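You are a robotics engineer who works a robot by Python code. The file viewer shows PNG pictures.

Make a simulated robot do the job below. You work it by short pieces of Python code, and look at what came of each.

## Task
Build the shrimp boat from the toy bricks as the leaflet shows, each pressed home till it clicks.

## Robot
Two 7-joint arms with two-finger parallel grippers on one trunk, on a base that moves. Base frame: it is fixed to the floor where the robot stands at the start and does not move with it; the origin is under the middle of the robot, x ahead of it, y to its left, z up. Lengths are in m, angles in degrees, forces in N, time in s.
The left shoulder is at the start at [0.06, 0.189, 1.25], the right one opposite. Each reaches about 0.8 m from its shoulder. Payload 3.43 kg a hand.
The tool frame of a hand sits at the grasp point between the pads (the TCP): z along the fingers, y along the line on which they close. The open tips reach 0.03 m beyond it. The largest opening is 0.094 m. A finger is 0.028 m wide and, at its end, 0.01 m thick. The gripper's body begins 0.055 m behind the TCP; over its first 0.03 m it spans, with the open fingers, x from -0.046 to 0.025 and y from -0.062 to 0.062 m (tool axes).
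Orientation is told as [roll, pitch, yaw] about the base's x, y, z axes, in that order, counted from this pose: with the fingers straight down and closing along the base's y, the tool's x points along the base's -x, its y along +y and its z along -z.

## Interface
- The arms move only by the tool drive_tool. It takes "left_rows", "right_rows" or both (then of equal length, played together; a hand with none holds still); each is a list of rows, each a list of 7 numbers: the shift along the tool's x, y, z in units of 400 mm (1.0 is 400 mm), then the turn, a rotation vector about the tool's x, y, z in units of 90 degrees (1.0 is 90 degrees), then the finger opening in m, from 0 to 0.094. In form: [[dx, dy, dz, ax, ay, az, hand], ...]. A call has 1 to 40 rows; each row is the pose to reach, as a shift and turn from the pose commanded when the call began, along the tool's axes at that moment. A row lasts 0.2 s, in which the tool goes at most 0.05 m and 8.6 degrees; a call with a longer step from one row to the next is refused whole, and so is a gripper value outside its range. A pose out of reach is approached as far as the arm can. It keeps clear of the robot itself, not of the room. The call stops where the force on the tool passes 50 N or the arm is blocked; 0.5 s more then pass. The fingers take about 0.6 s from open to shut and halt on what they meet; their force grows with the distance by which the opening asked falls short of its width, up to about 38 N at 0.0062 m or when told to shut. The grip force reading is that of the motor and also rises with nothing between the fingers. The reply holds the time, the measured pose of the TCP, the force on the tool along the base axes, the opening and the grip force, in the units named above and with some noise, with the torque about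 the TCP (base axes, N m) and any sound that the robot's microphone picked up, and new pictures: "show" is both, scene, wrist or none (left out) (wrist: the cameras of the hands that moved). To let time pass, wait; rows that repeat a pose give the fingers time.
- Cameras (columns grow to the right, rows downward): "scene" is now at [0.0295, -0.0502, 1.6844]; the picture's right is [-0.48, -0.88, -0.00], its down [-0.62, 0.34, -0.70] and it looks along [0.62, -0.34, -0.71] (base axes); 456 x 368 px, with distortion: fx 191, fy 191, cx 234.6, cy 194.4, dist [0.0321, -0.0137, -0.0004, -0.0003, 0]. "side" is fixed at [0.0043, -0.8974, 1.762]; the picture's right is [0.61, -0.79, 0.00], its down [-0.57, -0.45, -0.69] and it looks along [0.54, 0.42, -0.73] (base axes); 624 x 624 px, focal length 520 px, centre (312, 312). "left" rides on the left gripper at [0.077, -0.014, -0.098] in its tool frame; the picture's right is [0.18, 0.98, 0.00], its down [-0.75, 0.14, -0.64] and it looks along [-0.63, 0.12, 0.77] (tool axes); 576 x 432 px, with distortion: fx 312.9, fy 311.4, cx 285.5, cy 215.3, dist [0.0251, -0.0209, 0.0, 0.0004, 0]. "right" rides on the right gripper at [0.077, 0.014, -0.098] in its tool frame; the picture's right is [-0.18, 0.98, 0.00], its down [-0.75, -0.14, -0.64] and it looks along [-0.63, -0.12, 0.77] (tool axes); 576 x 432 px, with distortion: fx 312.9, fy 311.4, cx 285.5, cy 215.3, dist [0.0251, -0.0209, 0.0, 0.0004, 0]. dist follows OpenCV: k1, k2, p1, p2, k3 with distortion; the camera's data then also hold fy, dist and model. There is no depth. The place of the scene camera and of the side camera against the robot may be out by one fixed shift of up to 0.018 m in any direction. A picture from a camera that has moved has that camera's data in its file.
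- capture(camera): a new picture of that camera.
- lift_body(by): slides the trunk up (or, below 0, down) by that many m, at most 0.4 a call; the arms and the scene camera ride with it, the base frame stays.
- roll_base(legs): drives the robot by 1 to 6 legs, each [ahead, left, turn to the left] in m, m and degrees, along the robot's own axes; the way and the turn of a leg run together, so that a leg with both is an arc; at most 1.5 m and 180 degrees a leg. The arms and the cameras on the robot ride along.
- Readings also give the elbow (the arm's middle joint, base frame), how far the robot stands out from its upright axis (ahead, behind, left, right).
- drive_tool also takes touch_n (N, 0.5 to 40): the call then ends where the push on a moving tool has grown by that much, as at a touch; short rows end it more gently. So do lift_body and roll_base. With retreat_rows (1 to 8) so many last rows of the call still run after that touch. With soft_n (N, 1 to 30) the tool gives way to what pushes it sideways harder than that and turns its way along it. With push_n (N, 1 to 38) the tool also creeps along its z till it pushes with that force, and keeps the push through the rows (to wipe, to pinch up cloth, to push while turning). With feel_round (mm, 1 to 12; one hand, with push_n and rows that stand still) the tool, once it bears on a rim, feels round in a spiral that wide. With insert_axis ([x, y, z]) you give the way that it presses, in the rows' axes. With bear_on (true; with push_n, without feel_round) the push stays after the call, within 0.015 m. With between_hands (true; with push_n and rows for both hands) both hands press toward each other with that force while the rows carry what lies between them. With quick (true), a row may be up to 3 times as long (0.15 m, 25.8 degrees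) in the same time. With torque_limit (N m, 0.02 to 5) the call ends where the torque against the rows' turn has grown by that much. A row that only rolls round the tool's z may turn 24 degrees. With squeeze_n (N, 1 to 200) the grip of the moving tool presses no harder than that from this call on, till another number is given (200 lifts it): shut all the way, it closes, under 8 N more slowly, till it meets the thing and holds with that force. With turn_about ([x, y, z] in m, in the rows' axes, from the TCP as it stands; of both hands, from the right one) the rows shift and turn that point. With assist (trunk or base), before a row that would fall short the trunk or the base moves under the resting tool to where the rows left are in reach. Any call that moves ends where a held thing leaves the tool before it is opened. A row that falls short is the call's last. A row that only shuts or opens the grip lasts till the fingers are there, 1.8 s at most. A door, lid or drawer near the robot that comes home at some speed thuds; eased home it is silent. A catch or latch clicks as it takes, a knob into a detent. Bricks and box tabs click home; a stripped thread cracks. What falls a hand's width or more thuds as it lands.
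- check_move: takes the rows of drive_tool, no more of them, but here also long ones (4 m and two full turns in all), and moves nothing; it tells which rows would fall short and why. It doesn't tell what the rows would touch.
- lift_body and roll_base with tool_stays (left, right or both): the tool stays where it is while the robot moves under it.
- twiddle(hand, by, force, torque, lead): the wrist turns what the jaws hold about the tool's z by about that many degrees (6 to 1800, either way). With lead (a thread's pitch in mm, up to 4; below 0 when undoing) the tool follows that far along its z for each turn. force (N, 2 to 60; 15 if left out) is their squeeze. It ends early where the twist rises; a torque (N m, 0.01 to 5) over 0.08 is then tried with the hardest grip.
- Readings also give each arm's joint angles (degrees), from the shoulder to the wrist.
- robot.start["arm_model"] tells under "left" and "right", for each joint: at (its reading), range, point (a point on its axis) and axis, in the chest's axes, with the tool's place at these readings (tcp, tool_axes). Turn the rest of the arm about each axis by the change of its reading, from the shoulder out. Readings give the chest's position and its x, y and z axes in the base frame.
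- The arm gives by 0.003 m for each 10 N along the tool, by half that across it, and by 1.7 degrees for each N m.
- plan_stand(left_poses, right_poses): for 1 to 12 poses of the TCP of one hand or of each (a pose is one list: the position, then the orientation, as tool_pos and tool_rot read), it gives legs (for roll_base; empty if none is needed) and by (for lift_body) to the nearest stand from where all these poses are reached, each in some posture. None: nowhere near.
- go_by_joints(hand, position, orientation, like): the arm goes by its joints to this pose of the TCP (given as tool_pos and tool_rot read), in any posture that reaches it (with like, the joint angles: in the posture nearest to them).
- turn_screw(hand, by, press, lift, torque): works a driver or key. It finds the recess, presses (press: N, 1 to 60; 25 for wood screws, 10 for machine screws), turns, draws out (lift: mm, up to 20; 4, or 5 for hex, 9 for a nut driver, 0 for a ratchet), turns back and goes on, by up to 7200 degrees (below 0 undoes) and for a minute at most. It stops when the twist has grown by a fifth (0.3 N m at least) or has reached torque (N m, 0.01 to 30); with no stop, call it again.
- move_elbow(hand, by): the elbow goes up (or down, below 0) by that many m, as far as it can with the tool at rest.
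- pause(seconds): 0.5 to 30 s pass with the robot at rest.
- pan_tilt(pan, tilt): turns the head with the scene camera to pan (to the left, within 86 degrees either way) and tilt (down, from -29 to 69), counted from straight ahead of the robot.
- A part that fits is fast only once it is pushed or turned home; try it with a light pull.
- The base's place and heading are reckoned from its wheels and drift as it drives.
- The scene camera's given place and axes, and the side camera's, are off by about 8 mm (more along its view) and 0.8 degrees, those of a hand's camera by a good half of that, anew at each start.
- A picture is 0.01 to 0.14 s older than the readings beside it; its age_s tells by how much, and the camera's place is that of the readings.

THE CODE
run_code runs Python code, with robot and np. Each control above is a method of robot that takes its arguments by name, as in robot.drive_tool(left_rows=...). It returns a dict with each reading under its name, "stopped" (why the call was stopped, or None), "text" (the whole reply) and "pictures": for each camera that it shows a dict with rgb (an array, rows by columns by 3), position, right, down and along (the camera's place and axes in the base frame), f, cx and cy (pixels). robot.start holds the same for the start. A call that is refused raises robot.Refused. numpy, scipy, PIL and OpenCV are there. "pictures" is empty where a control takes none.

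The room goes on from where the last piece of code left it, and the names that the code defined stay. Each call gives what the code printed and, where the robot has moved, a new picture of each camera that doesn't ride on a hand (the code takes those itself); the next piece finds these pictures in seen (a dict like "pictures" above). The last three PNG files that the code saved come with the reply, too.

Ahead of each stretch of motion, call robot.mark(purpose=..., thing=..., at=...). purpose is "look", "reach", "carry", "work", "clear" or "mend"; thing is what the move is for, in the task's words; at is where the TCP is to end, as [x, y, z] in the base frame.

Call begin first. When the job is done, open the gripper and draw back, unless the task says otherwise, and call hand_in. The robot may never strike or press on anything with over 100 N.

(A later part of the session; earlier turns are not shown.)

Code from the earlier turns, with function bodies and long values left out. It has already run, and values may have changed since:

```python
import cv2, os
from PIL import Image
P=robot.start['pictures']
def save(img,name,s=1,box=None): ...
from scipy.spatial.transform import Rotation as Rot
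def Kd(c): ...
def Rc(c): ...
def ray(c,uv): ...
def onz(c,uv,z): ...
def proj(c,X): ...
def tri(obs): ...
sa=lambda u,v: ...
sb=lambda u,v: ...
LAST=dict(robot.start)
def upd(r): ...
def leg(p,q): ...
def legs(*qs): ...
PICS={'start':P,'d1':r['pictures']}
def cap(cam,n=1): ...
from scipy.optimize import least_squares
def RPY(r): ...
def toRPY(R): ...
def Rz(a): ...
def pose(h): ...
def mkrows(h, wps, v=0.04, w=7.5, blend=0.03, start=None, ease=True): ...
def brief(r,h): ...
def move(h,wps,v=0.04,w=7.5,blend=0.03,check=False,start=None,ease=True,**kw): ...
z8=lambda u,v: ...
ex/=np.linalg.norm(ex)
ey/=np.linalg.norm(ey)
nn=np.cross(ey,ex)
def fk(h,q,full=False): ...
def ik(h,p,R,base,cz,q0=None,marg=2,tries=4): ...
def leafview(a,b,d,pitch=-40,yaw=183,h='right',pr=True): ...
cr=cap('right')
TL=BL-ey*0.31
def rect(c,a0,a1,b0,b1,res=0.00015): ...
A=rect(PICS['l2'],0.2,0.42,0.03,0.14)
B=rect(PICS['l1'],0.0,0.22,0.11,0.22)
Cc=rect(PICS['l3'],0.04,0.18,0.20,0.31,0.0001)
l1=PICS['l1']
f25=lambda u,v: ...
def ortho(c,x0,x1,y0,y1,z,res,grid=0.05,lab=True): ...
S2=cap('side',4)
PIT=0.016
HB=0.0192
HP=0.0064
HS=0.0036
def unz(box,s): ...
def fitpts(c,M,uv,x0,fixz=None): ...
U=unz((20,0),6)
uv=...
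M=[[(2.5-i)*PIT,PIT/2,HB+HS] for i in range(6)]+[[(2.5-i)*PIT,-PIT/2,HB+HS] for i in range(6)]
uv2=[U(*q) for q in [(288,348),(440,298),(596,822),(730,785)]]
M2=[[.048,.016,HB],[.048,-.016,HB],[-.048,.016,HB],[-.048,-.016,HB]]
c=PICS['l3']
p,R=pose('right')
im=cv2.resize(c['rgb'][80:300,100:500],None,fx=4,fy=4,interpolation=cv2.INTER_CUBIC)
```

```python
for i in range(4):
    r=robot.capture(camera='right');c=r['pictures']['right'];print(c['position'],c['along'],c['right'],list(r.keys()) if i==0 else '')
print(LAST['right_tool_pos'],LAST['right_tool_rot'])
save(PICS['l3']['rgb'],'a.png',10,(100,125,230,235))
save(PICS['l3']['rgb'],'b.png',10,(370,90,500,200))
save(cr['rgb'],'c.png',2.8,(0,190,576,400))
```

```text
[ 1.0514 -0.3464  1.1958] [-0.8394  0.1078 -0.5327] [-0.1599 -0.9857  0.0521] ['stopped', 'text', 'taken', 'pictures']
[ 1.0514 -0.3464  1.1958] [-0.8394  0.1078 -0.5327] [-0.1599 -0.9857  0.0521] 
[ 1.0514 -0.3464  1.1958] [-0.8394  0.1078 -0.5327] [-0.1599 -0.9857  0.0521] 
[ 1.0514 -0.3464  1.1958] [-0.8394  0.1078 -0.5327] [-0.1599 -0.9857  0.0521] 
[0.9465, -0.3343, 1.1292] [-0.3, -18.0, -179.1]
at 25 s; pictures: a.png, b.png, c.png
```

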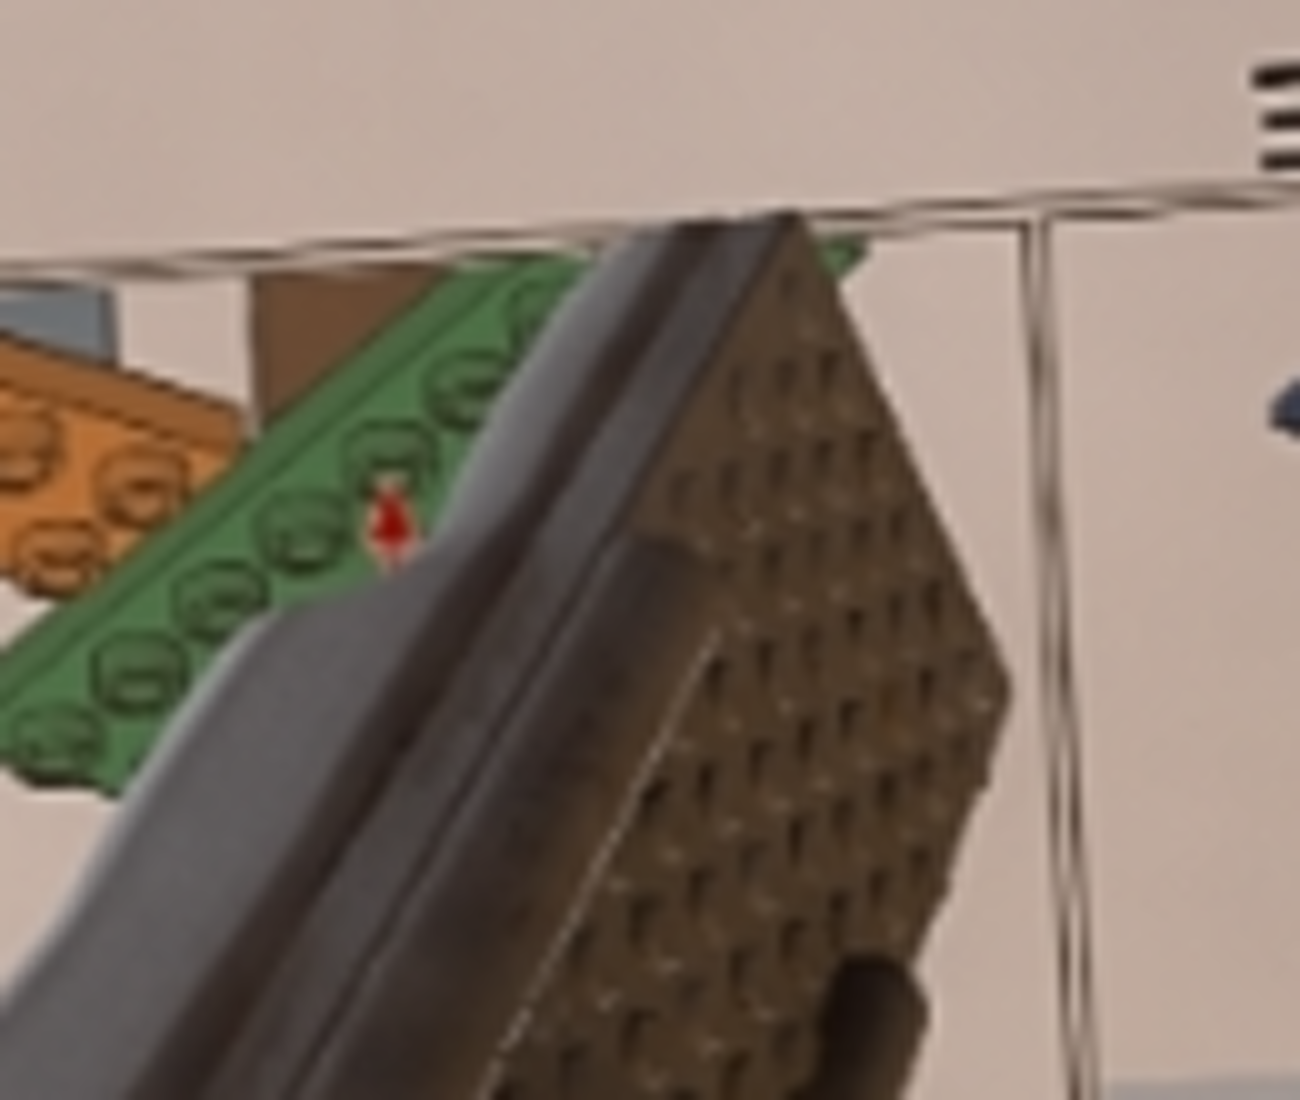

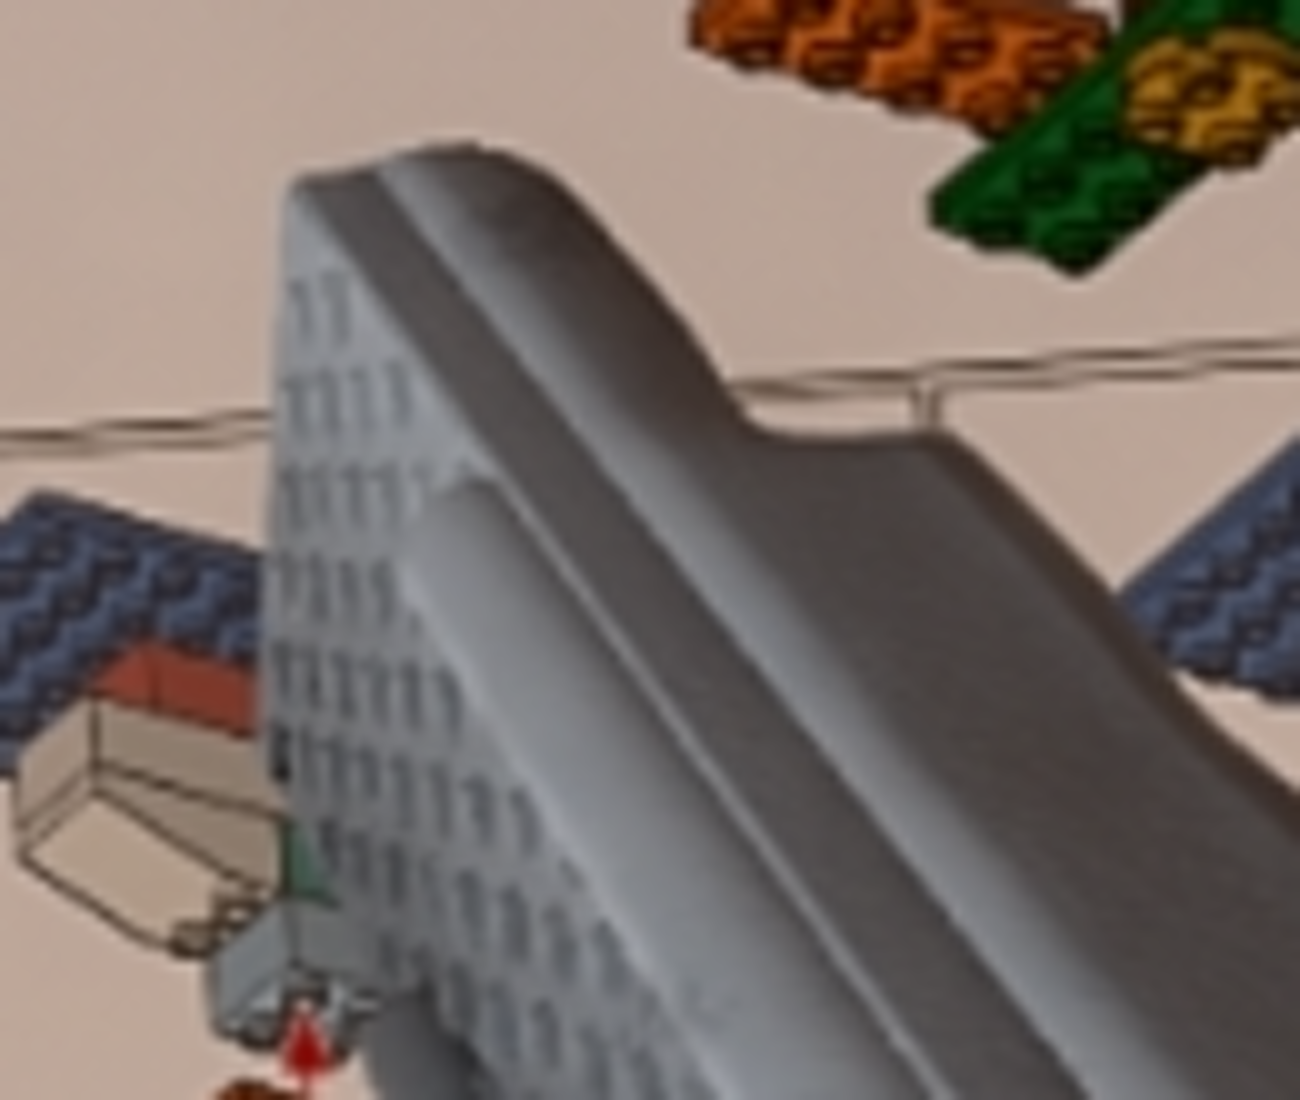

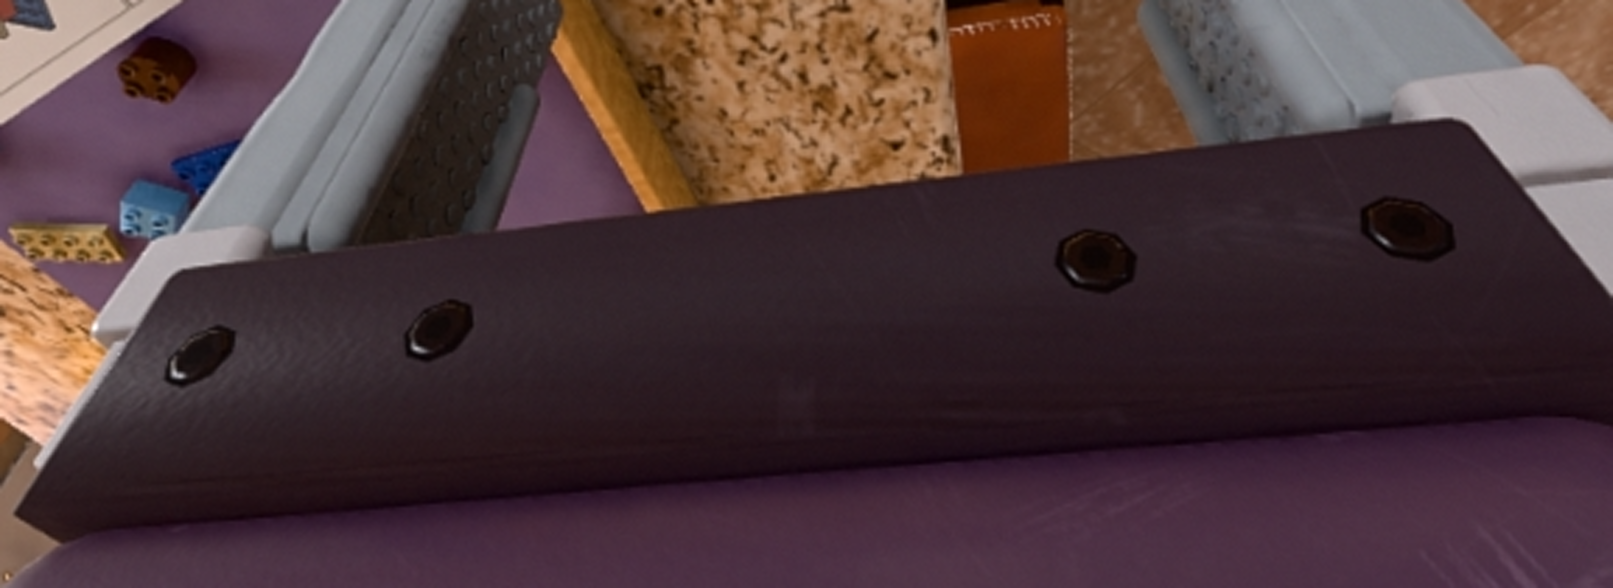

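```python
# nominal mount (from the start, tool level)
def orth(R):
    U_,_,V_=np.linalg.svd(R);return U_@V_
a=np.array([-0.631,-0.1183,0.7667]);a/=np.linalg.norm(a);rr=np.cross(a,[0,0,1]);rr/=np.linalg.norm(rr)
RN=np.array([rr,np.cross(a,rr),a]).T;TN=np.array([0.077,0.0144,-0.098]);print(RN.round(4))
def toolof(c):
    R=orth(Rc(c))@RN.T;return np.array(c['position'])-R@TN,R
for k in('l1','l2','l3','d3r'):
    p,R=toolof(PICS[k]);print(k,p.round(4),toRPY(R).round(2))
p,R=toolof(P['right']);print(p.round(4),toRPY(R).round(2))
MASK=np.zeros((432,576),np.uint8)
cv2.fillPoly(MASK,[np.array([(0,0),(575,0),(575,225),(555,208),(535,205),(470,126),(445,126),(425,98),(392,102),(392,170),(425,238),(185,266),(206,195),(182,140),(158,142),(135,178),(118,182),(60,268),(30,300),(0,300)])],255)
def rectuv(c,a0,a1,b0,b1,res):
    xs=np.arange(a0,a1,res);ys=np.arange(b0,b1,res)
    X=TL+xs[None,:,None]*ex+ys[:,None,None]*ey
    ok=((X-c['position'])@c['along'])>0.62*np.linalg.norm(X-c['position'],axis=-1)
    uv=proj(c,X.reshape(-1,3)).reshape(len(ys),len(xs),2).astype(np.float32);uv[~ok]=-10
    return cv2.remap(c['rgb'],uv[...,0],uv[...,1],cv2.INTER_CUBIC),cv2.erode(cv2.remap(MASK,uv[...,0],uv[...,1],cv2.INTER_NEAREST),np.ones((15,15))),uv
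sift=cv2.SIFT_create(contrastThreshold=0.02)
from scipy.ndimage import map_coordinates
F={}
for k in('l1','l2','l3','d3r'):
    im,m,uv=rectuv(PICS[k],-0.03,0.45,-0.02,0.34,0.0004)
    kp,de=sift.detectAndCompute(cv2.cvtColor(im,cv2.COLOR_RGB2GRAY),m)
    q=np.array([x.pt for x in kp]);F[k]=(q,de,np.stack([map_coordinates(uv[...,i],[q[:,1],q[:,0]],order=1) for i in(0,1)],1))
MT=[]
import itertools
for a_,b_ in itertools.combinations(F,2):
    ms=cv2.BFMatcher().knnMatch(F[a_][1],F[b_][1],k=2)
    g=[(m.queryIdx,m.trainIdx) for m,n in ms if m.distance<.75*n.distance and np.linalg.norm(F[a_][0][m.queryIdx]-F[b_][0][m.trainIdx])<50]
    if len(g)<8: print(a_,b_,len(g));continue
    g=np.array(g);H,inl=cv2.findHomography(F[a_][0][g[:,0]],F[b_][0][g[:,1]],cv2.RANSAC,1.5);g=g[inl[:,0]>0]
    print(a_,b_,len(g));MT.append((a_,b_,F[a_][2][g[:,0]].astype(float),F[b_][2][g[:,1]].astype(float)))
```

```text
[[-0.1843 -0.7536 -0.631 ]
 [ 0.9829 -0.1413 -0.1183]
 [ 0.     -0.642   0.7667]]
l1 [ 0.8915 -0.4257  1.1977] [-6.0000e-02 -3.0160e+01 -1.7694e+02]
l2 [ 0.9094 -0.2604  1.2087] [ 1.0000e-02 -2.7770e+01 -1.7705e+02]
l3 [ 0.9476 -0.3333  1.1266] [  -0.31  -18.06 -179.01]
d3r [ 1.1647 -0.5273  1.2244] [ 8.0000e-02  7.0000e-02 -1.0138e+02]
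[ 0.1444 -0.4386  1.2237] [-0.03  0.02  0.02]
l1 l2 281
l1 l3 142
l1 d3r 0
l2 l3 104
l2 d3r 0
l3 d3r 63
at 25 s; pictures: none, as the robot has not moved
```

```python
def corr(c,m,dp=np.zeros(6)):
    p,R=toolof(c);R=Rot.from_rotvec(np.radians(dp[3:])).as_matrix()@R;p=p+dp[:3]/1000
    Rk=R@Rot.from_rotvec(np.radians(m[3:6])).as_matrix()@RN
    d=dict(c);d.update(position=p+R@(TN+m[:3]/1000),right=Rk[:,0],down=Rk[:,1],along=Rk[:,2],tp=p,tR=R,raw=c);return d
def rays(c,uv):
    K,d=Kd(c);p=cv2.undistortPoints(np.array(uv,float).reshape(-1,1,2),K,d)[:,0]
    v=np.c_[p,np.ones(len(p))]@Rc(c).T;return v/np.linalg.norm(v,axis=1)[:,None]
Ua=unz((100,125),10);Ub=unz((370,90),10);Uc=unz((0,190),2.8)
TIPUV=np.array([Ua(800,205),Ua(1015,690),Ub(290,178),Ub(262,770)])
SCRUV=np.array([Uc(200,355),Uc(439,329),Uc(1097,260),Uc(1408,229)])
ks=['l1','l2','l3','d3r']
def tipres(m,g):
    c=corr(PICS['l3'],m);T=lambda X:np.array(X)/1000@c['tR'].T+c['tp']
    w,hw,zt,sx,sz,s1,s2=g
    r1=(proj(c,T([[hw,-w,zt],[-hw,-w,zt],[hw,w,zt],[-hw,w,zt]]))-TIPUV).ravel()/0.7
    r2=(proj(c,T([[sx,-s2,sz],[sx,-s1,sz],[sx,s1,sz],[sx,s2,sz]]))-SCRUV).ravel()/0.7
    return np.r_[r1,r2,(w-48)/2,(hw-14)/.4,(zt-30)/.7]
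def res(x,sp):
    m=x[:6];n=nn+x[6]*ex*.01+x[7]*ey*.01;n=n/np.linalg.norm(n);X0=TL+.2*ex+.15*ey+nn*x[8]/1000
    dp=x[16:].reshape(-1,6);cs={k:corr(PICS[k],m,dp[i]) for i,k in enumerate(ks)};out=[]
    for a_,b_,ua,ub in MT:
        v=rays(cs[a_],ua);o=cs[a_]['position'];X=o+v*(((X0-o)@n)/(v@n))[:,None]
        out.append((proj(cs[b_],X)-ub).ravel()/0.3)
    return np.r_[np.concatenate(out),tipres(m,x[9:16]),m[:3]/5,m[3:]/0.5,(dp[:,:3]/sp).ravel(),(dp[:,3:]/(sp*.1)).ravel()]
N=sum(2*len(m[2]) for m in MT)
for sp in (0.01,0.3,1.0):
    x0=np.r_[np.zeros(9),48,14,30,22,-62,25,44,np.zeros(24)]
    s=least_squares(res,x0,args=(sp,),loss='soft_l1');cov=np.linalg.inv(s.jac.T@s.jac)
    print(sp,'rms px',np.sqrt(np.mean(s.fun[:N]**2))*.3,'mount',s.x[:6].round(2),'sd',np.sqrt(np.diag(cov))[:6].round(2),'plane',s.x[6:9].round(2),'geom',s.x[9:16].round(1));print(s.x[16:].reshape(-1,6).round(2));print((s.fun[N:N+16]*.7).round(1))
```

```text
0.01 rms px 0.22320388763604207 mount [-7.36 -3.49  1.79  0.06  0.2  -0.53] sd [0.16 0.31 0.22 0.03 0.03 0.02] plane [  1.38   1.37 -15.54] geom [ 47.6  14.   31.1  24.8 -62.9  21.   38.3]
[[-0.01 -0.01  0.01 -0.    0.    0.  ]
 [ 0.01 -0.   -0.31 -0.   -0.    0.  ]
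 [-0.    1.05  0.01  0.    0.   -0.  ]
 [ 0.    0.   -0.    0.   -0.   -0.  ]]
[-1.2 -0.2 -0.8  1.4 -0.5  0.5 -0.9 -0.3 -0.4  0.3  0.5  0.3  0.3 -0.1
 -0.4 -0.5]
0.3 rms px 0.20604066806606416 mount [-7.94 -2.94  2.5   0.31  0.08 -0.24] sd [0.67 0.35 1.05 0.1  0.12 0.1 ] plane [  0.5    1.6  -16.48] geom [ 47.   13.8  30.2  24.  -62.2  21.1  38.5]
[[-0.46 -0.15  0.06  0.01 -0.01 -0.01]
 [ 0.38 -0.23 -0.43 -0.05  0.01  0.03]
 [-0.1   0.56  0.24  0.01  0.   -0.01]
 [ 0.12  0.05  0.    0.   -0.   -0.  ]]
[-0.4 -0.   0.2  1.3 -0.   0.1 -0.2 -0.7 -0.   0.2  0.1  0.3  0.  -0.
 -0.1 -0.4]
1.0 rms px 0.20514189986994108 mount [-7.42 -2.86  1.53  0.35  0.05 -0.27] sd [1.11 0.5  1.82 0.15 0.18 0.16] plane [  0.51   1.7  -14.74] geom [ 47.3  13.9  30.1  24.2 -62.9  21.3  38.8]
[[-0.61 -0.09  0.14  0.02 -0.01 -0.03]
 [ 0.29 -0.57 -0.38 -0.07  0.05  0.04]
 [-0.25  0.46  0.42  0.02 -0.02 -0.03]
 [ 0.56  0.17 -0.18  0.01 -0.03  0.  ]]
[-0.3 -0.1  0.2  1.1  0.1  0.1 -0.2 -0.8 -0.   0.   0.1  0.2  0.   0.1
 -0.1 -0.2]
at 25 s; pictures: none, as the robot has not moved
```

```python
MOUNT=np.array([-7.9,-2.92,2.4,0.32,0.07,-0.25])
def hc(n=3): return corr(cap('right',n),MOUNT)
c=corr(cr,MOUNT)
print(fitpts(c,M,uv if isinstance(uv,list) else [U(*q) for q in [(341,383),(398,475),(451,558),(503,637),(552,712),(597,783),(416,358),(473,450),(526,535),(574,617),(621,693),(668,765)]],[0.95,-0.5,0.94,85]))
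print(fitpts(c,M2,uv2,[0.95,-0.5,0.94,85]))
n=nn+0.005*ex+0.016*ey;n/=np.linalg.norm(n);X0=TL+.2*ex+.15*ey-0.0165*nn;print(n)
def onpl(c,uv):
    o,v=ray(c,uv);return o+v*((X0-o)@n)/(v@n)
c3=corr(PICS['l3'],MOUNT);f27=lambda u,v:(575-((u+.5)/2.7-.5),431-150-((v+.5)/2.7-.5))
print('leaflet foot',onpl(c,U(570,935)),onpl(c,U(0,112)),onpl(c3,f27(1390,654)),onpl(c3,f27(0,753)))
c2=corr(PICS['l2'],MOUNT);print('top',onpl(c2,f27(1050,53)))
for z in(0.965,0.975,0.985):print('fence',z,onz(c,U(330,0),z),onz(c,U(850,890),z),onz(c,U(405,0),z))
print('fence foot',onz(c,U(545,0),.925),onz(c,U(1060,1010),.925))
print('lightblue',tri([(c,(53,269)),(corr(l1,MOUNT),f25(182,884))]))
# finger profile on plane x=+14mm
def ontool(c,uv,ax,val):
    o,v=ray(c,uv);o=c['tR'].T@(o-c['tp']);v=c['tR'].T@v;return (o+v*(val-o[ax])/v[ax])*1000
for q in[(290,178),(370,165),(470,145),(550,180),(745,415),(940,430),(1300,795),(480,470),(400,560),(710,1100)]:print(q,ontool(c3,Ub(*q),0,.014).round(1))
for q in[(880,955),(930,1010)]:print(q,ontool(c3,Ua(*q),0,-.013).round(1))
```

```text
(array([ 0.9451257 , -0.50328402,  0.92850013, 83.04709975]), np.float64(0.15649151447004936))
(array([ 0.94473168, -0.50387273,  0.92761726, 83.00598859]), np.float64(0.08110222235595499))
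[ 0.85968814 -0.0947063   0.50196317]
leaflet foot [ 0.88709648 -0.57375288  0.93189118] [ 0.90614674 -0.40454683  0.93118913] [ 0.933178   -0.15436214  0.93209679] [ 0.88815363 -0.56310701  0.93208922]
top [ 0.7798066  -0.16552803  1.19266191]
fence 0.965 [ 0.99225936 -0.41851129  0.965     ] [ 0.97441713 -0.57704824  0.965     ] [ 1.00319427 -0.42299323  0.965     ]
fence 0.975 [ 0.99781079 -0.41973226  0.975     ] [ 0.98047103 -0.57380446  0.975     ] [ 1.00843775 -0.42408798  0.975     ]
fence 0.985 [ 1.00336221 -0.42095323  0.985     ] [ 0.98652493 -0.57056068  0.985     ] [ 1.01368122 -0.42518272  0.985     ]
fence foot [ 1.00487742 -0.42782418  0.925     ] [ 0.97796438 -0.6356233   0.925     ]
lightblue (array([ 0.62809813, -0.71692374,  0.94372705]), [0.0006793880304615007, 0.0006793880304610525])
(290, 178) [14.  47.  29.9]
(370, 165) [14.  50.  29.8]
(470, 145) [14. 54. 30.]
(550, 180) [14.  55.6 25.5]
(745, 415) [14.  55.2  4.6]
(940, 430) [14.  60.2  1.5]
(1300, 795) [ 14.   60.2 -21.3]
(480, 470) [14.  46.4  3.7]
(400, 560) [14.  42.3 -1.3]
(710, 1100) [ 14.   41.5 -30.7]
(880, 955) [-13.  -48.7  10.2]
(930, 1010) [-13.  -45.2   5.9]
at 25 s; pictures: none, as the robot has not moved
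```

```python
ZM=0.928
SH={'red':(4,2,HB,'box'),'white':(6,2,HB,'box'),'b22':(2,2,HB,'box'),'p24':(4,2,HP,'box'),'green':(8,2,HP,'box'),'plate':(12,6,HP,'box'),'brown':(2,2,HB,'cyl'),'yellow':(2,2,HP,'cyl'),'slope':(3,2,HB,'slope')}
RS=0.0048
def geom(kind):
    nx,ny,h,t=SH[kind];a=nx*PIT/2-.0001;b=ny*PIT/2-.0001
    st=[((i-(nx-1)/2)*PIT,(j-(ny-1)/2)*PIT) for i in range(1 if t=='slope' else nx) for j in range(ny)]
    if t=='cyl':
        n=48;an=np.arange(n)*2*np.pi/n
        V=np.array([(a*np.cos(x),a*np.sin(x),z) for z in(0,h) for x in an]);Fc=[list(range(n)),list(range(n,2*n))]+[[i,(i+1)%n,n+(i+1)%n,n+i] for i in range(n)]
    else:
        pr=[(-a,0),(a,0),(a,h),(-a,h)] if t=='box' else [(-a,0),(a,0),(a,0.0036),(-a+PIT,h),(-a,h)]
        n=len(pr);V=np.array([(x,y,z) for y in(-b,b) for x,z in pr]);Fc=[list(range(n)),list(range(n,2*n))]+[[i,(i+1)%n,n+(i+1)%n,n+i] for i in range(n)]
    return V,Fc,np.array(st),h,t
def PR(x):
    R=Rz(x[3])
    if len(x)>4:R=R@Rot.from_euler('xy',x[4:6],degrees=True).as_matrix()
    return np.array(x[:3],float),R
CIRC=np.array([(np.cos(a),np.sin(a),0) for a in np.arange(16)*np.pi/8])
def hull(c,X): return cv2.convexHull(proj(c,X).astype(np.float32))[:,0]
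def studhulls(c,kind,x):
    V,Fc,st,h,t=geom(kind);p,R=PR(x)
    return [hull(c,np.r_[CIRC*RS+[s[0],s[1],h],CIRC*RS+[s[0],s[1],h+HS]]@R.T+p) for s in st]
def fill(m,polys,val=255):
    for q in polys: cv2.fillConvexPoly(m,np.round(np.clip(q,-3000,3000)*8).astype(np.int32),val,shift=3)
    return m
def gripmask(c,gap):
    m=np.zeros((432,576),np.uint8);T=lambda X:np.array(X)@c['tR'].T+c['tp'];g=gap/2;ps=[]
    for s in(-1,1):
        for (y0,y1,z0,z1) in((g,g+.009,0,.03),(g-.005,g+.0135,-.055,.006)):
            ps.append(hull(c,T([(x,s*y,z) for x in(-.014,.014) for y in(y0,y1) for z in(z0,z1)])))
    ps.append(np.array([(0,293),(575,224),(575,431),(0,431)],float))
    return fill(m,ps)
def samples(c,kind,x,studs=True):
    V,Fc,st,h,t=geom(kind);p,R=PR(x);o=R.T@(np.array(c['position'])-p);cen=V.mean(0);E={}
    for f in Fc:
        n=np.cross(V[f[1]]-V[f[0]],V[f[2]]-V[f[1]]);n/=np.linalg.norm(n);n*=np.sign(n@(V[f].mean(0)-cen))
        d=o-V[f].mean(0);vis=n@d/np.linalg.norm(d)
        for i in range(len(f)):E.setdefault(tuple(sorted((f[i],f[(i+1)%len(f)]))),[]).append((vis,n))
    Pn=[];Tn=[];K=[]
    for (i,j),((v1,n1),(v2,n2)) in E.items():
        if max(v1,v2)<=0 or (min(v1,v2)>0 and n1@n2>.98):continue
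        L=np.linalg.norm(V[j]-V[i]);k=max(1,int(L/.0015))
        for s in (np.arange(k)+.5)/k:
            q=V[i]+s*(V[j]-V[i]);Pn.append(q);Tn.append((V[j]-V[i])/L);K.append(3 if q[2]<1e-6 else(0 if min(v1,v2)<=0 else 1))
    if studs:
      for s in st:
        for q in CIRC:Pn.append(q*RS+[s[0],s[1],h+HS]);Tn.append([-q[1],q[0],0]);K.append(2)
    return np.array(Pn),np.array(Tn),np.array(K)
def occmask(c,gap,others):
    m=gripmask(c,gap) if gap is not None else np.zeros(c['rgb'].shape[:2],np.uint8)
    for k,x in others:
        p,R=PR(x);fill(m,[hull(c,geom(k)[0]@R.T+p)]+studhulls(c,k,x))
    return cv2.dilate(m,np.ones((5,5),np.uint8))
def vissamples(c,kind,x,occ,studs=True):
    Pn,Tn,K=samples(c,kind,x,studs);p,R=PR(x);uv=proj(c,Pn@R.T+p);H,W=occ.shape
    sm=cv2.dilate(fill(np.zeros((H,W),np.uint8),studhulls(c,kind,x)),np.ones((3,3),np.uint8))
    ok=(uv[:,0]>3)&(uv[:,0]<W-4)&(uv[:,1]>3)&(uv[:,1]<H-4);iu=np.clip(np.round(uv).astype(int),0,[W-1,H-1])
    ok&=(occ[iu[:,1],iu[:,0]]==0)&((K==2)|(sm[iu[:,1],iu[:,0]]==0))
    return Pn[ok],Tn[ok],K[ok]
def efit(c,kind,x0,gap=None,others=(),free=(0,1,3),rs=(6,4,3,2,1.5,1.5),wts=(1,.7,.5,.7)):
    x=np.array(x0,float);im=np.sqrt(c['rgb'].astype(float)+4);occ=occmask(c,gap,others);free=list(free);sc=np.array([.001,.001,.001,1,1,1])[free]
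    for r in rs:
        Pn,Tn,K=vissamples(c,kind,x,occ,r<=3.5 or SH[kind][3]=='cyl');p,R=PR(x)
        uv=proj(c,Pn@R.T+p);t=proj(c,(Pn+Tn*1e-4)@R.T+p)-uv;t/=np.linalg.norm(t,axis=1)[:,None];n=np.c_[-t[:,1],t[:,0]]
        s=np.arange(-r-.75,r+.76,.125)
        pr=0
        for dt in(-.7,0,.7):
            q=uv[:,None]+n[:,None]*s[None,:,None]+t[:,None]*dt
            pr=pr+cv2.remap(im.astype(np.float32),q[...,0].astype(np.float32),q[...,1].astype(np.float32),cv2.INTER_CUBIC)/3
        g=np.linalg.norm(pr[:,12:]-pr[:,:-12],axis=2);ss=s[6:-6];k=(g*np.exp(-(ss/r)**2*.4)).argmax(1)
        for _ in range(6):
            ii=np.arange(len(k));kp=np.minimum(k+1,len(ss)-1);km=np.maximum(k-1,0);k=np.where(g[ii,kp]>g[ii,k],kp,np.where(g[ii,km]>g[ii,k],km,k))
        gm=g[np.arange(len(k)),k];w=np.minimum(gm/np.median(gm),1.3)*((k>0)&(k<len(ss)-1))*np.array(wts)[K];tg=uv+n*ss[k][:,None]
        def f(d):
            y=x.copy();y[free]+=d*sc;p,R=PR(y);return ((proj(c,Pn@R.T+p)-tg)*n).sum(1)*w
        so=least_squares(f,np.zeros(len(free)),loss='cauchy',f_scale=max(.4,r/4));x[free]+=so.x*sc
    e=np.abs(so.fun[w>.2]/w[w>.2])
    print(kind,'fit',x[:3].round(4),x[3:].round(2),'n',len(e),'med px',np.median(e).round(2))
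    return x
def show(c,items,name,gap=None,pad=25,size=1000,box=None):
    pts=[]
    for i,(k,x) in enumerate(items):
        Pn,Tn,K=vissamples(c,k,x,occmask(c,gap,items[i+1:]));p,R=PR(x)
        pts.append(proj(c,Pn@R.T+p) if len(Pn) else np.zeros((0,2)))
    al=np.concatenate(pts);H,W=c['rgb'].shape[:2]
    if box is None: box=(max(0,int(al[:,0].min()-pad)),max(0,int(al[:,1].min()-pad)),min(W,int(al[:,0].max()+pad)),min(H,int(al[:,1].max()+pad)))
    s=max(2,int(size/max(box[2]-box[0],box[3]-box[1])))
    im=(255*(c['rgb'][box[1]:box[3],box[0]:box[2]]/255.)**.75).astype(np.uint8)
    im=cv2.resize(im,None,fx=s,fy=s,interpolation=cv2.INTER_CUBIC)
    for i,q in enumerate(pts):
        for u,v in q:cv2.circle(im,(int(round((u-box[0]+.5)*s-.5)),int(round((v-box[1]+.5)*s-.5))),1,[(0,255,0),(255,255,0),(0,255,255),(255,0,255)][i%4],-1)
    Image.fromarray(im).save(name);print(name,'box',box,'scale',s)
c=corr(cr,MOUNT)
xw=efit(c,'white',[0.945,-0.5035,ZM,83],0.094,free=(0,1,2,3),wts=(1,.7,.5,0));show(c,[('white',xw)],'a.png',.094,size=800)
print('stool',onz(c,(384,5),.65),onz(c,(382,120),.65),onz(c,(382,240),.65),onz(c,(384,5),.62),'counter',onz(c,(319,5),.92),onz(c,(344,245),.92))
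def tiltgrasp(cen,yaw,t,back,clear=0.003,zm=None):
    R=RPY([0,-t,yaw]);f=Rz(yaw)[:,0];tt=np.radians(t)
    p=np.array([cen[0],cen[1],0])-f*back;p[2]=(ZM if zm is None else zm)+clear+.03*np.cos(tt)+.014*abs(np.sin(tt));return p,R
b1=[1.622,-0.476,-101.4];b2=[1.51,-0.88,-101.4]
p,R=tiltgrasp(xw,83,35,.025);print(p,ik('right',p,R,b1,1.25,LAST['right_joint angles']))
for nm,cen,yaw,t,bk in(('A',(.64,-.648),170,35,.025),('B',(.607,-.808),175,35,.008),('D',(.635,-.95),180,25,.03),('green',(.882,-.666),184,25,.03),('slope',(.827,-.888),200,35,.008),('brown2',(.92,-.87),174,0,0)):
    p,R=tiltgrasp(cen,yaw,t,bk);print(nm,p.round(3),ik('right',p,R,b2,1.25))
p,R=tiltgrasp(xw,83,35,.025)
move('right',[(p+[0.01,0,.12],RPY([0,-20,95]),.06),(p+[0,0,.05],R,.042),(p,R,.042)],check=True)
```

```text
white fit [ 0.9478 -0.5026  0.9322] [83.15] n 265 med px 0.25
a.png box (42, 19, 171, 161) scale 5
stool [ 1.32254692 -0.59092679  0.65      ] [ 1.28001501 -0.80226601  0.65      ] [ 1.21060996 -1.17466825  0.65      ] [ 1.32850874 -0.59670489  0.62      ] counter [ 1.20504678 -0.51338672  0.92      ] [ 1.13620858 -0.87520313  0.92      ]
[ 0.94478466 -0.52743621  0.96360463] (array([ 62.1,  67. ,  12.9,  57.6, 144. , -63.4, -44. ]), 0.0)
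A [ 0.665 -0.652  0.964] (array([101.8,  97. ,  -3.1,  15. ,  12.3,  37.5, -20.7]), 0.0)
B [ 0.615 -0.809  0.964] (array([ 86.6, 101.7, -12.3,  19.6,   2.9,  35.5,  -4.9]), 5.2)
D [ 0.665 -0.95   0.964] (array([73.6, 75.1, 21.7, 19.5, -3.3, 38.9,  7.1]), 0.0)
green [ 0.912 -0.664  0.964] (array([116.2,  25. ,  64.8,  58.1,  52.6,  20.6, -89.6]), 0.0)
slope [ 0.835 -0.885  0.964] (array([  87.3,   25.8,   62.9,   66.4,  112.2,   17.3, -137.3]), 0.0)
brown2 [ 0.92  -0.87   0.961] (array([83.1, 38.4, 29.8, 89. , -0. , 22.8,  1.5]), 0.0)
17 right hand would fall short: row 14, 15, 16, 17 (row 14: joint 6 at its end (1 is at the shoulder); short by 0.014 m and 4.0 degrees; another posture of the arm reaches the last pose; with assist the robot looks for a place from which the rows are in reach)
at 25 s; pictures: scene, side, a.png
```

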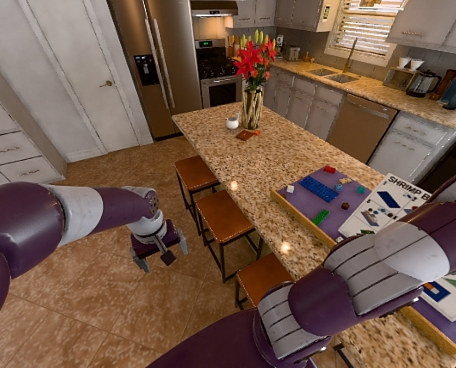

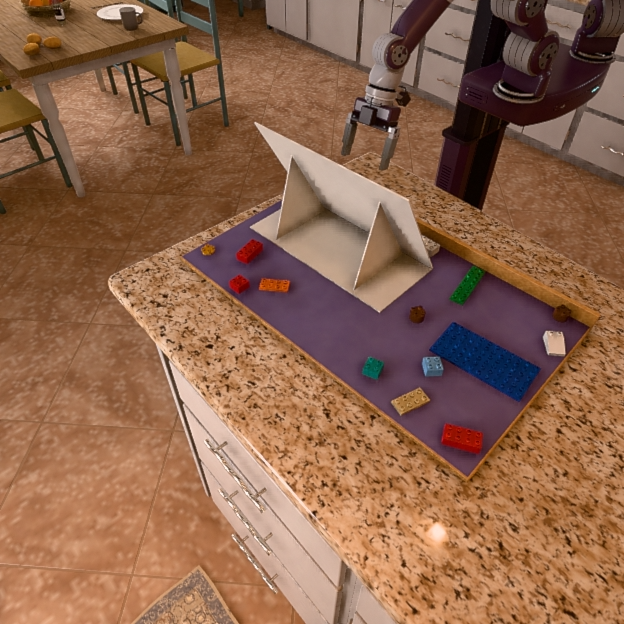

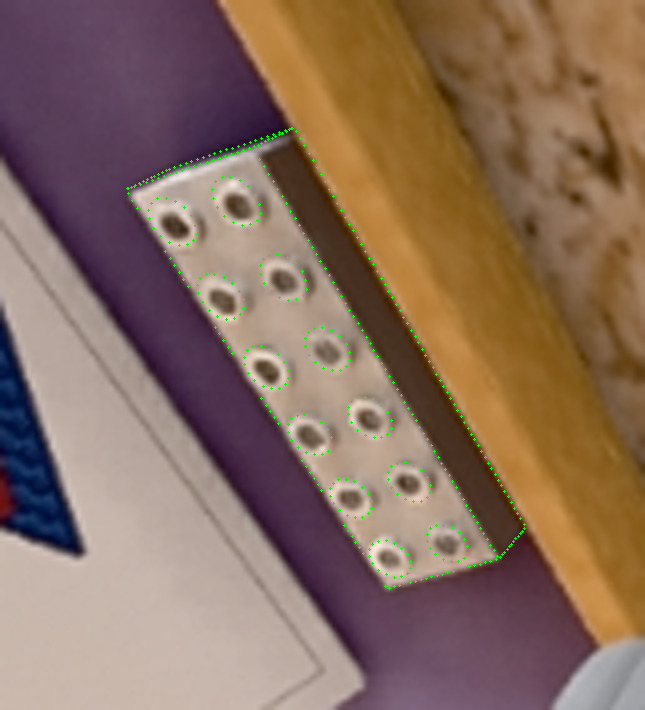

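```python
robot.mark(purpose='reach',thing='toy bricks on the far side of the tray',at=[0.84,-0.74,1.127])
L=legs([1.585,-0.80,-101.4],[1.52,-0.885,-101.4]);print(L)
r=upd(robot.roll_base(legs=L));print(r['text'])
c=hc();PICS['f1']=c;save(c['rgb'],'a.png',2.4)
save(r['pictures']['scene']['rgb'],'b.png',3);PICS['f1s']=r['pictures']['scene']
```

```text
[[0.32814600958100976, 0.02879994054445838, 0.19999999999998863], [0.0961707769674895, -0.04691675241818615, 0.0]]
time: 28.3
left_tool_pos: [1.449, -1.2261, 1.1711]
left_tool_rot: [0.1, 0.0, -100.8]
left_contact_force: [0.2, 0.7, 0.4]
left_torque: [-0.05, 0.0, -0.02]
left_finger_gap: 0.094
left_finger_force: 0.0
left_joint angles: [-34.1, 11.9, 11.5, 109.5, 0.0, 47.1, 34.1]
left_elbow: [1.6092, -1.0706, 1.5363]
right_tool_pos: [0.8474, -0.7492, 1.1292]
right_tool_rot: [-0.2, -18.0, -178.5]
right_contact_force: [0.3, 0.5, 0.5]
right_torque: [-0.02, 0.0, -0.01]
right_finger_gap: 0.0942
right_finger_force: 0.1
right_joint angles: [99.9, 36.9, 0.9, 94.2, 12.5, 31.7, -32.0]
right_elbow: [1.1221, -0.8311, 1.4804]
trunk travel left (down, up): [-0.822, 0.168]
robot x, y, heading: [1.5267, -0.8865, -101.0]
stands out: [0.403, 0.253, 0.278, 0.724]
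chest position: [1.5217, -0.8841, 1.25]
chest axes: [[-0.1898, -0.9818, 0.0004], [0.9818, -0.1898, 0.0017], [-0.0016, 0.0007, 1.0]]
head pan, tilt: [-28.6, 45.3]
at 28 s; pictures: scene, side, a.png, b.png
```

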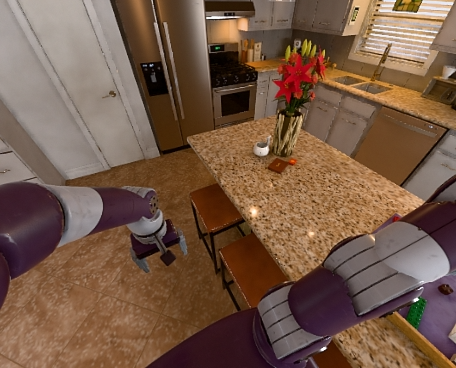

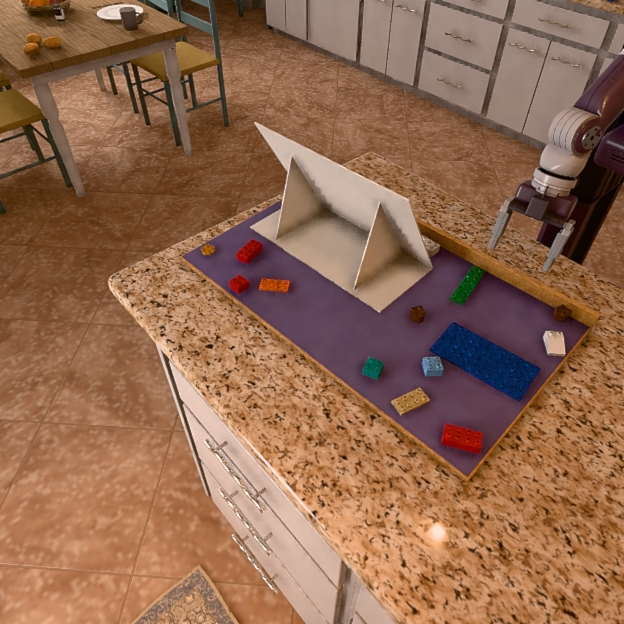

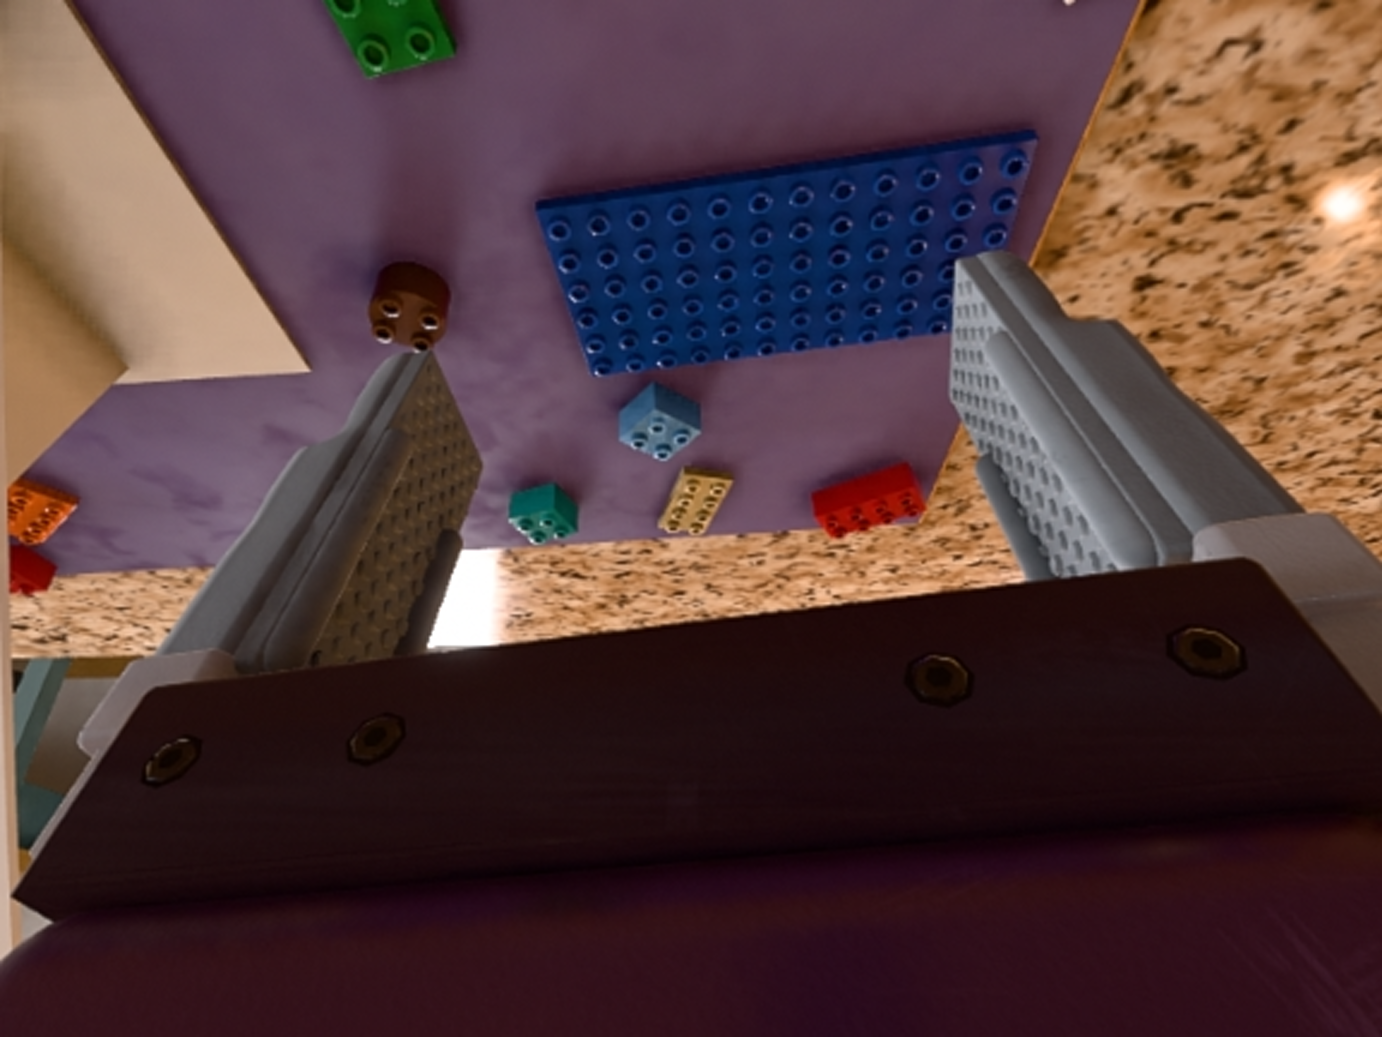

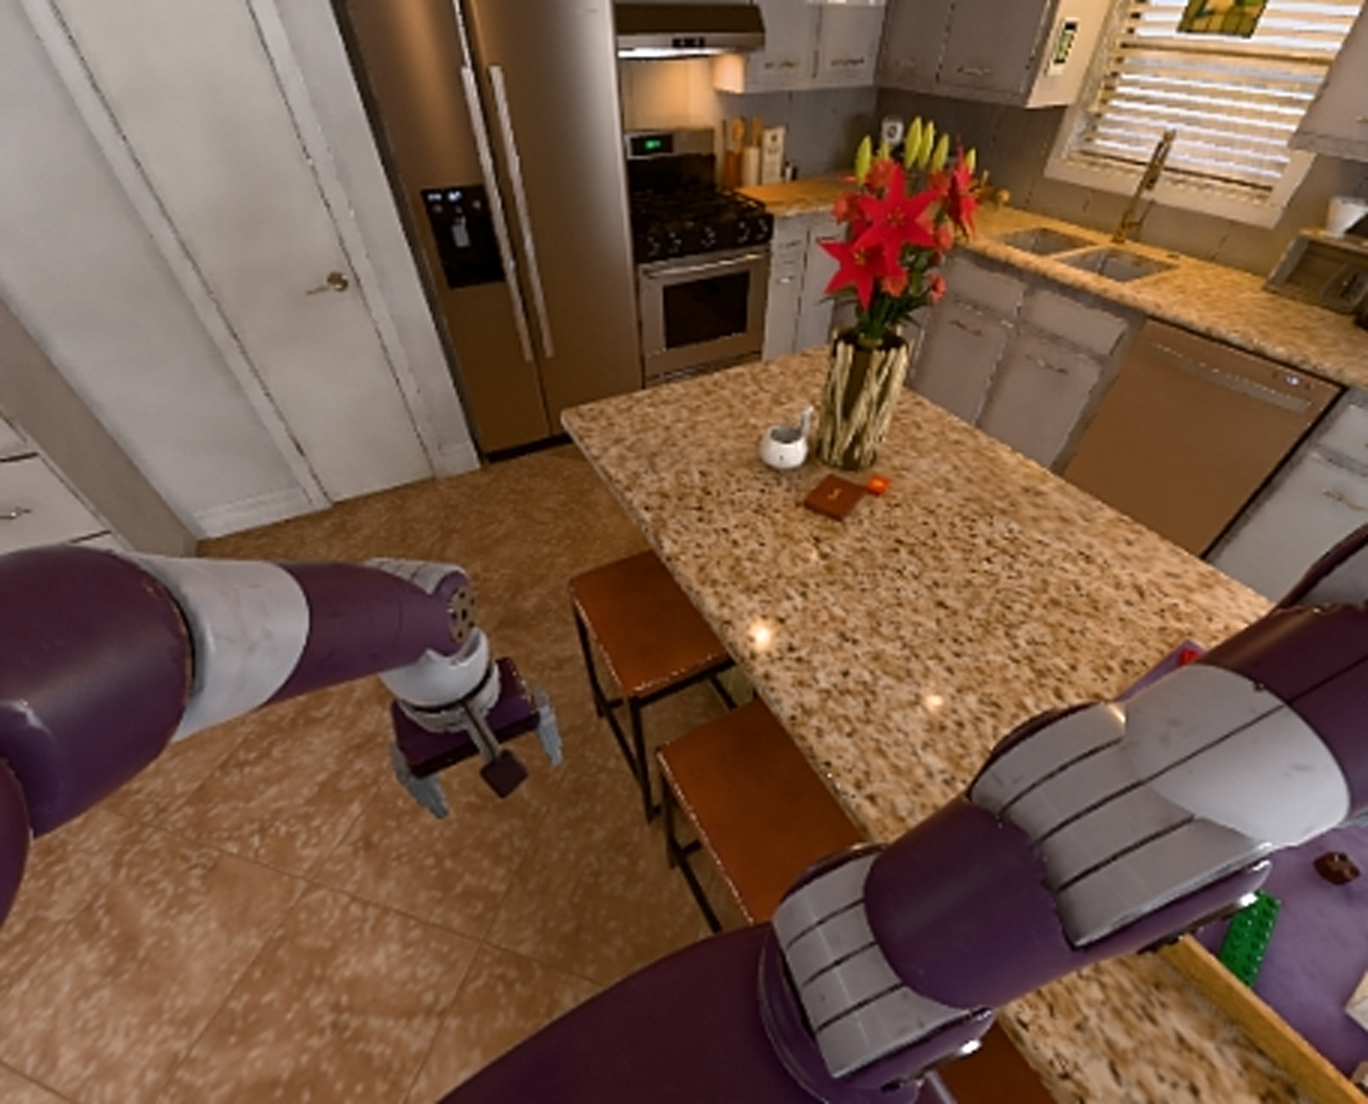

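```python
c=PICS['f1'];U=unz((0,0),2.4)
xp,e=fitpts(c,[[.096,-.048,HP],[-.096,-.048,HP],[.096,.048,HP]],[U(536,210),U(1038,138),U(594,377)],[.7,-.79,.93,88]);print(xp,e)
xp=efit(c,'plate',xp,.094,free=(0,1,2,3),rs=(3,2,1.5,1.5))
x6=efit(c,'plate',np.r_[xp,0,0],.094,free=(0,1,2,3,4,5),rs=(2,1.5,1.5))
def guess(c,kind,uv,yaw,z=None):
    z=ZM if z is None else z;X=onz(c,uv,z+SH[kind][2]+.002);return np.array([X[0],X[1],z,yaw])
ZM=xp[2]
OB={'plate':('plate',xp)}
for nm,k,uv,yw in(('brown1','brown',(406,325),-20),('lblue','b22',(660,440),40),('teal','b22',(540,525),10),('tan','p24',(695,504),-25),('redA','red',(870,510),105)):
    OB[nm]=(k,efit(c,k,guess(c,k,U(*uv),yw),.094))
a_=onz(c,U(366,79),ZM+HP);b_=onz(c,U(454,57),ZM+HP);print(a_,b_)
yw=np.degrees(np.arctan2(*(a_-b_)[[1,0]]))-90;cen=(a_+b_)/2+Rz(yw)[:,0]*.064
OB['green']=('green',efit(c,'green',[cen[0],cen[1],ZM,yw],.094,rs=(3,2,1.5)))
show(c,list(OB.values()),'a.png',.094,size=1400)
Image.fromarray(ortho(c,0.42,0.9,-1.06,-.45,ZM,0.0005)).save('b.png')
```

```text
[ 0.71674095 -0.78013624  0.92745658 88.75555803] 0.2758629483769725
plate fit [ 0.7154 -0.7808  0.9254] [88.55] n 1229 med px 0.43
plate fit [ 0.715  -0.7808  0.925 ] [8.855e+01 2.200e-01 1.000e-02] n 1222 med px 0.4
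brown fit [ 0.7319 -0.6161  0.9254] [13.99] n 88 med px 0.34
b22 fit [ 0.6306 -0.7099  0.9254] [41.69] n 179 med px 0.13
b22 fit [ 0.5558 -0.6213  0.9254] [10.92] n 169 med px 0.24
p24 fit [ 0.5315 -0.7134  0.9254] [-23.28] n 213 med px 0.29
red fit [ 0.5234 -0.8281  0.9254] [110.15] n 259 med px 0.35
[ 0.82402931 -0.64429971  0.93176337] [ 0.82574094 -0.67600851  0.93176337]
green fit [ 0.8899 -0.658   0.9254] [2.38] n 79 med px 0.37
a.png box (112, 0, 456, 250) scale 4
at 28 s; pictures: a.png, b.png
```

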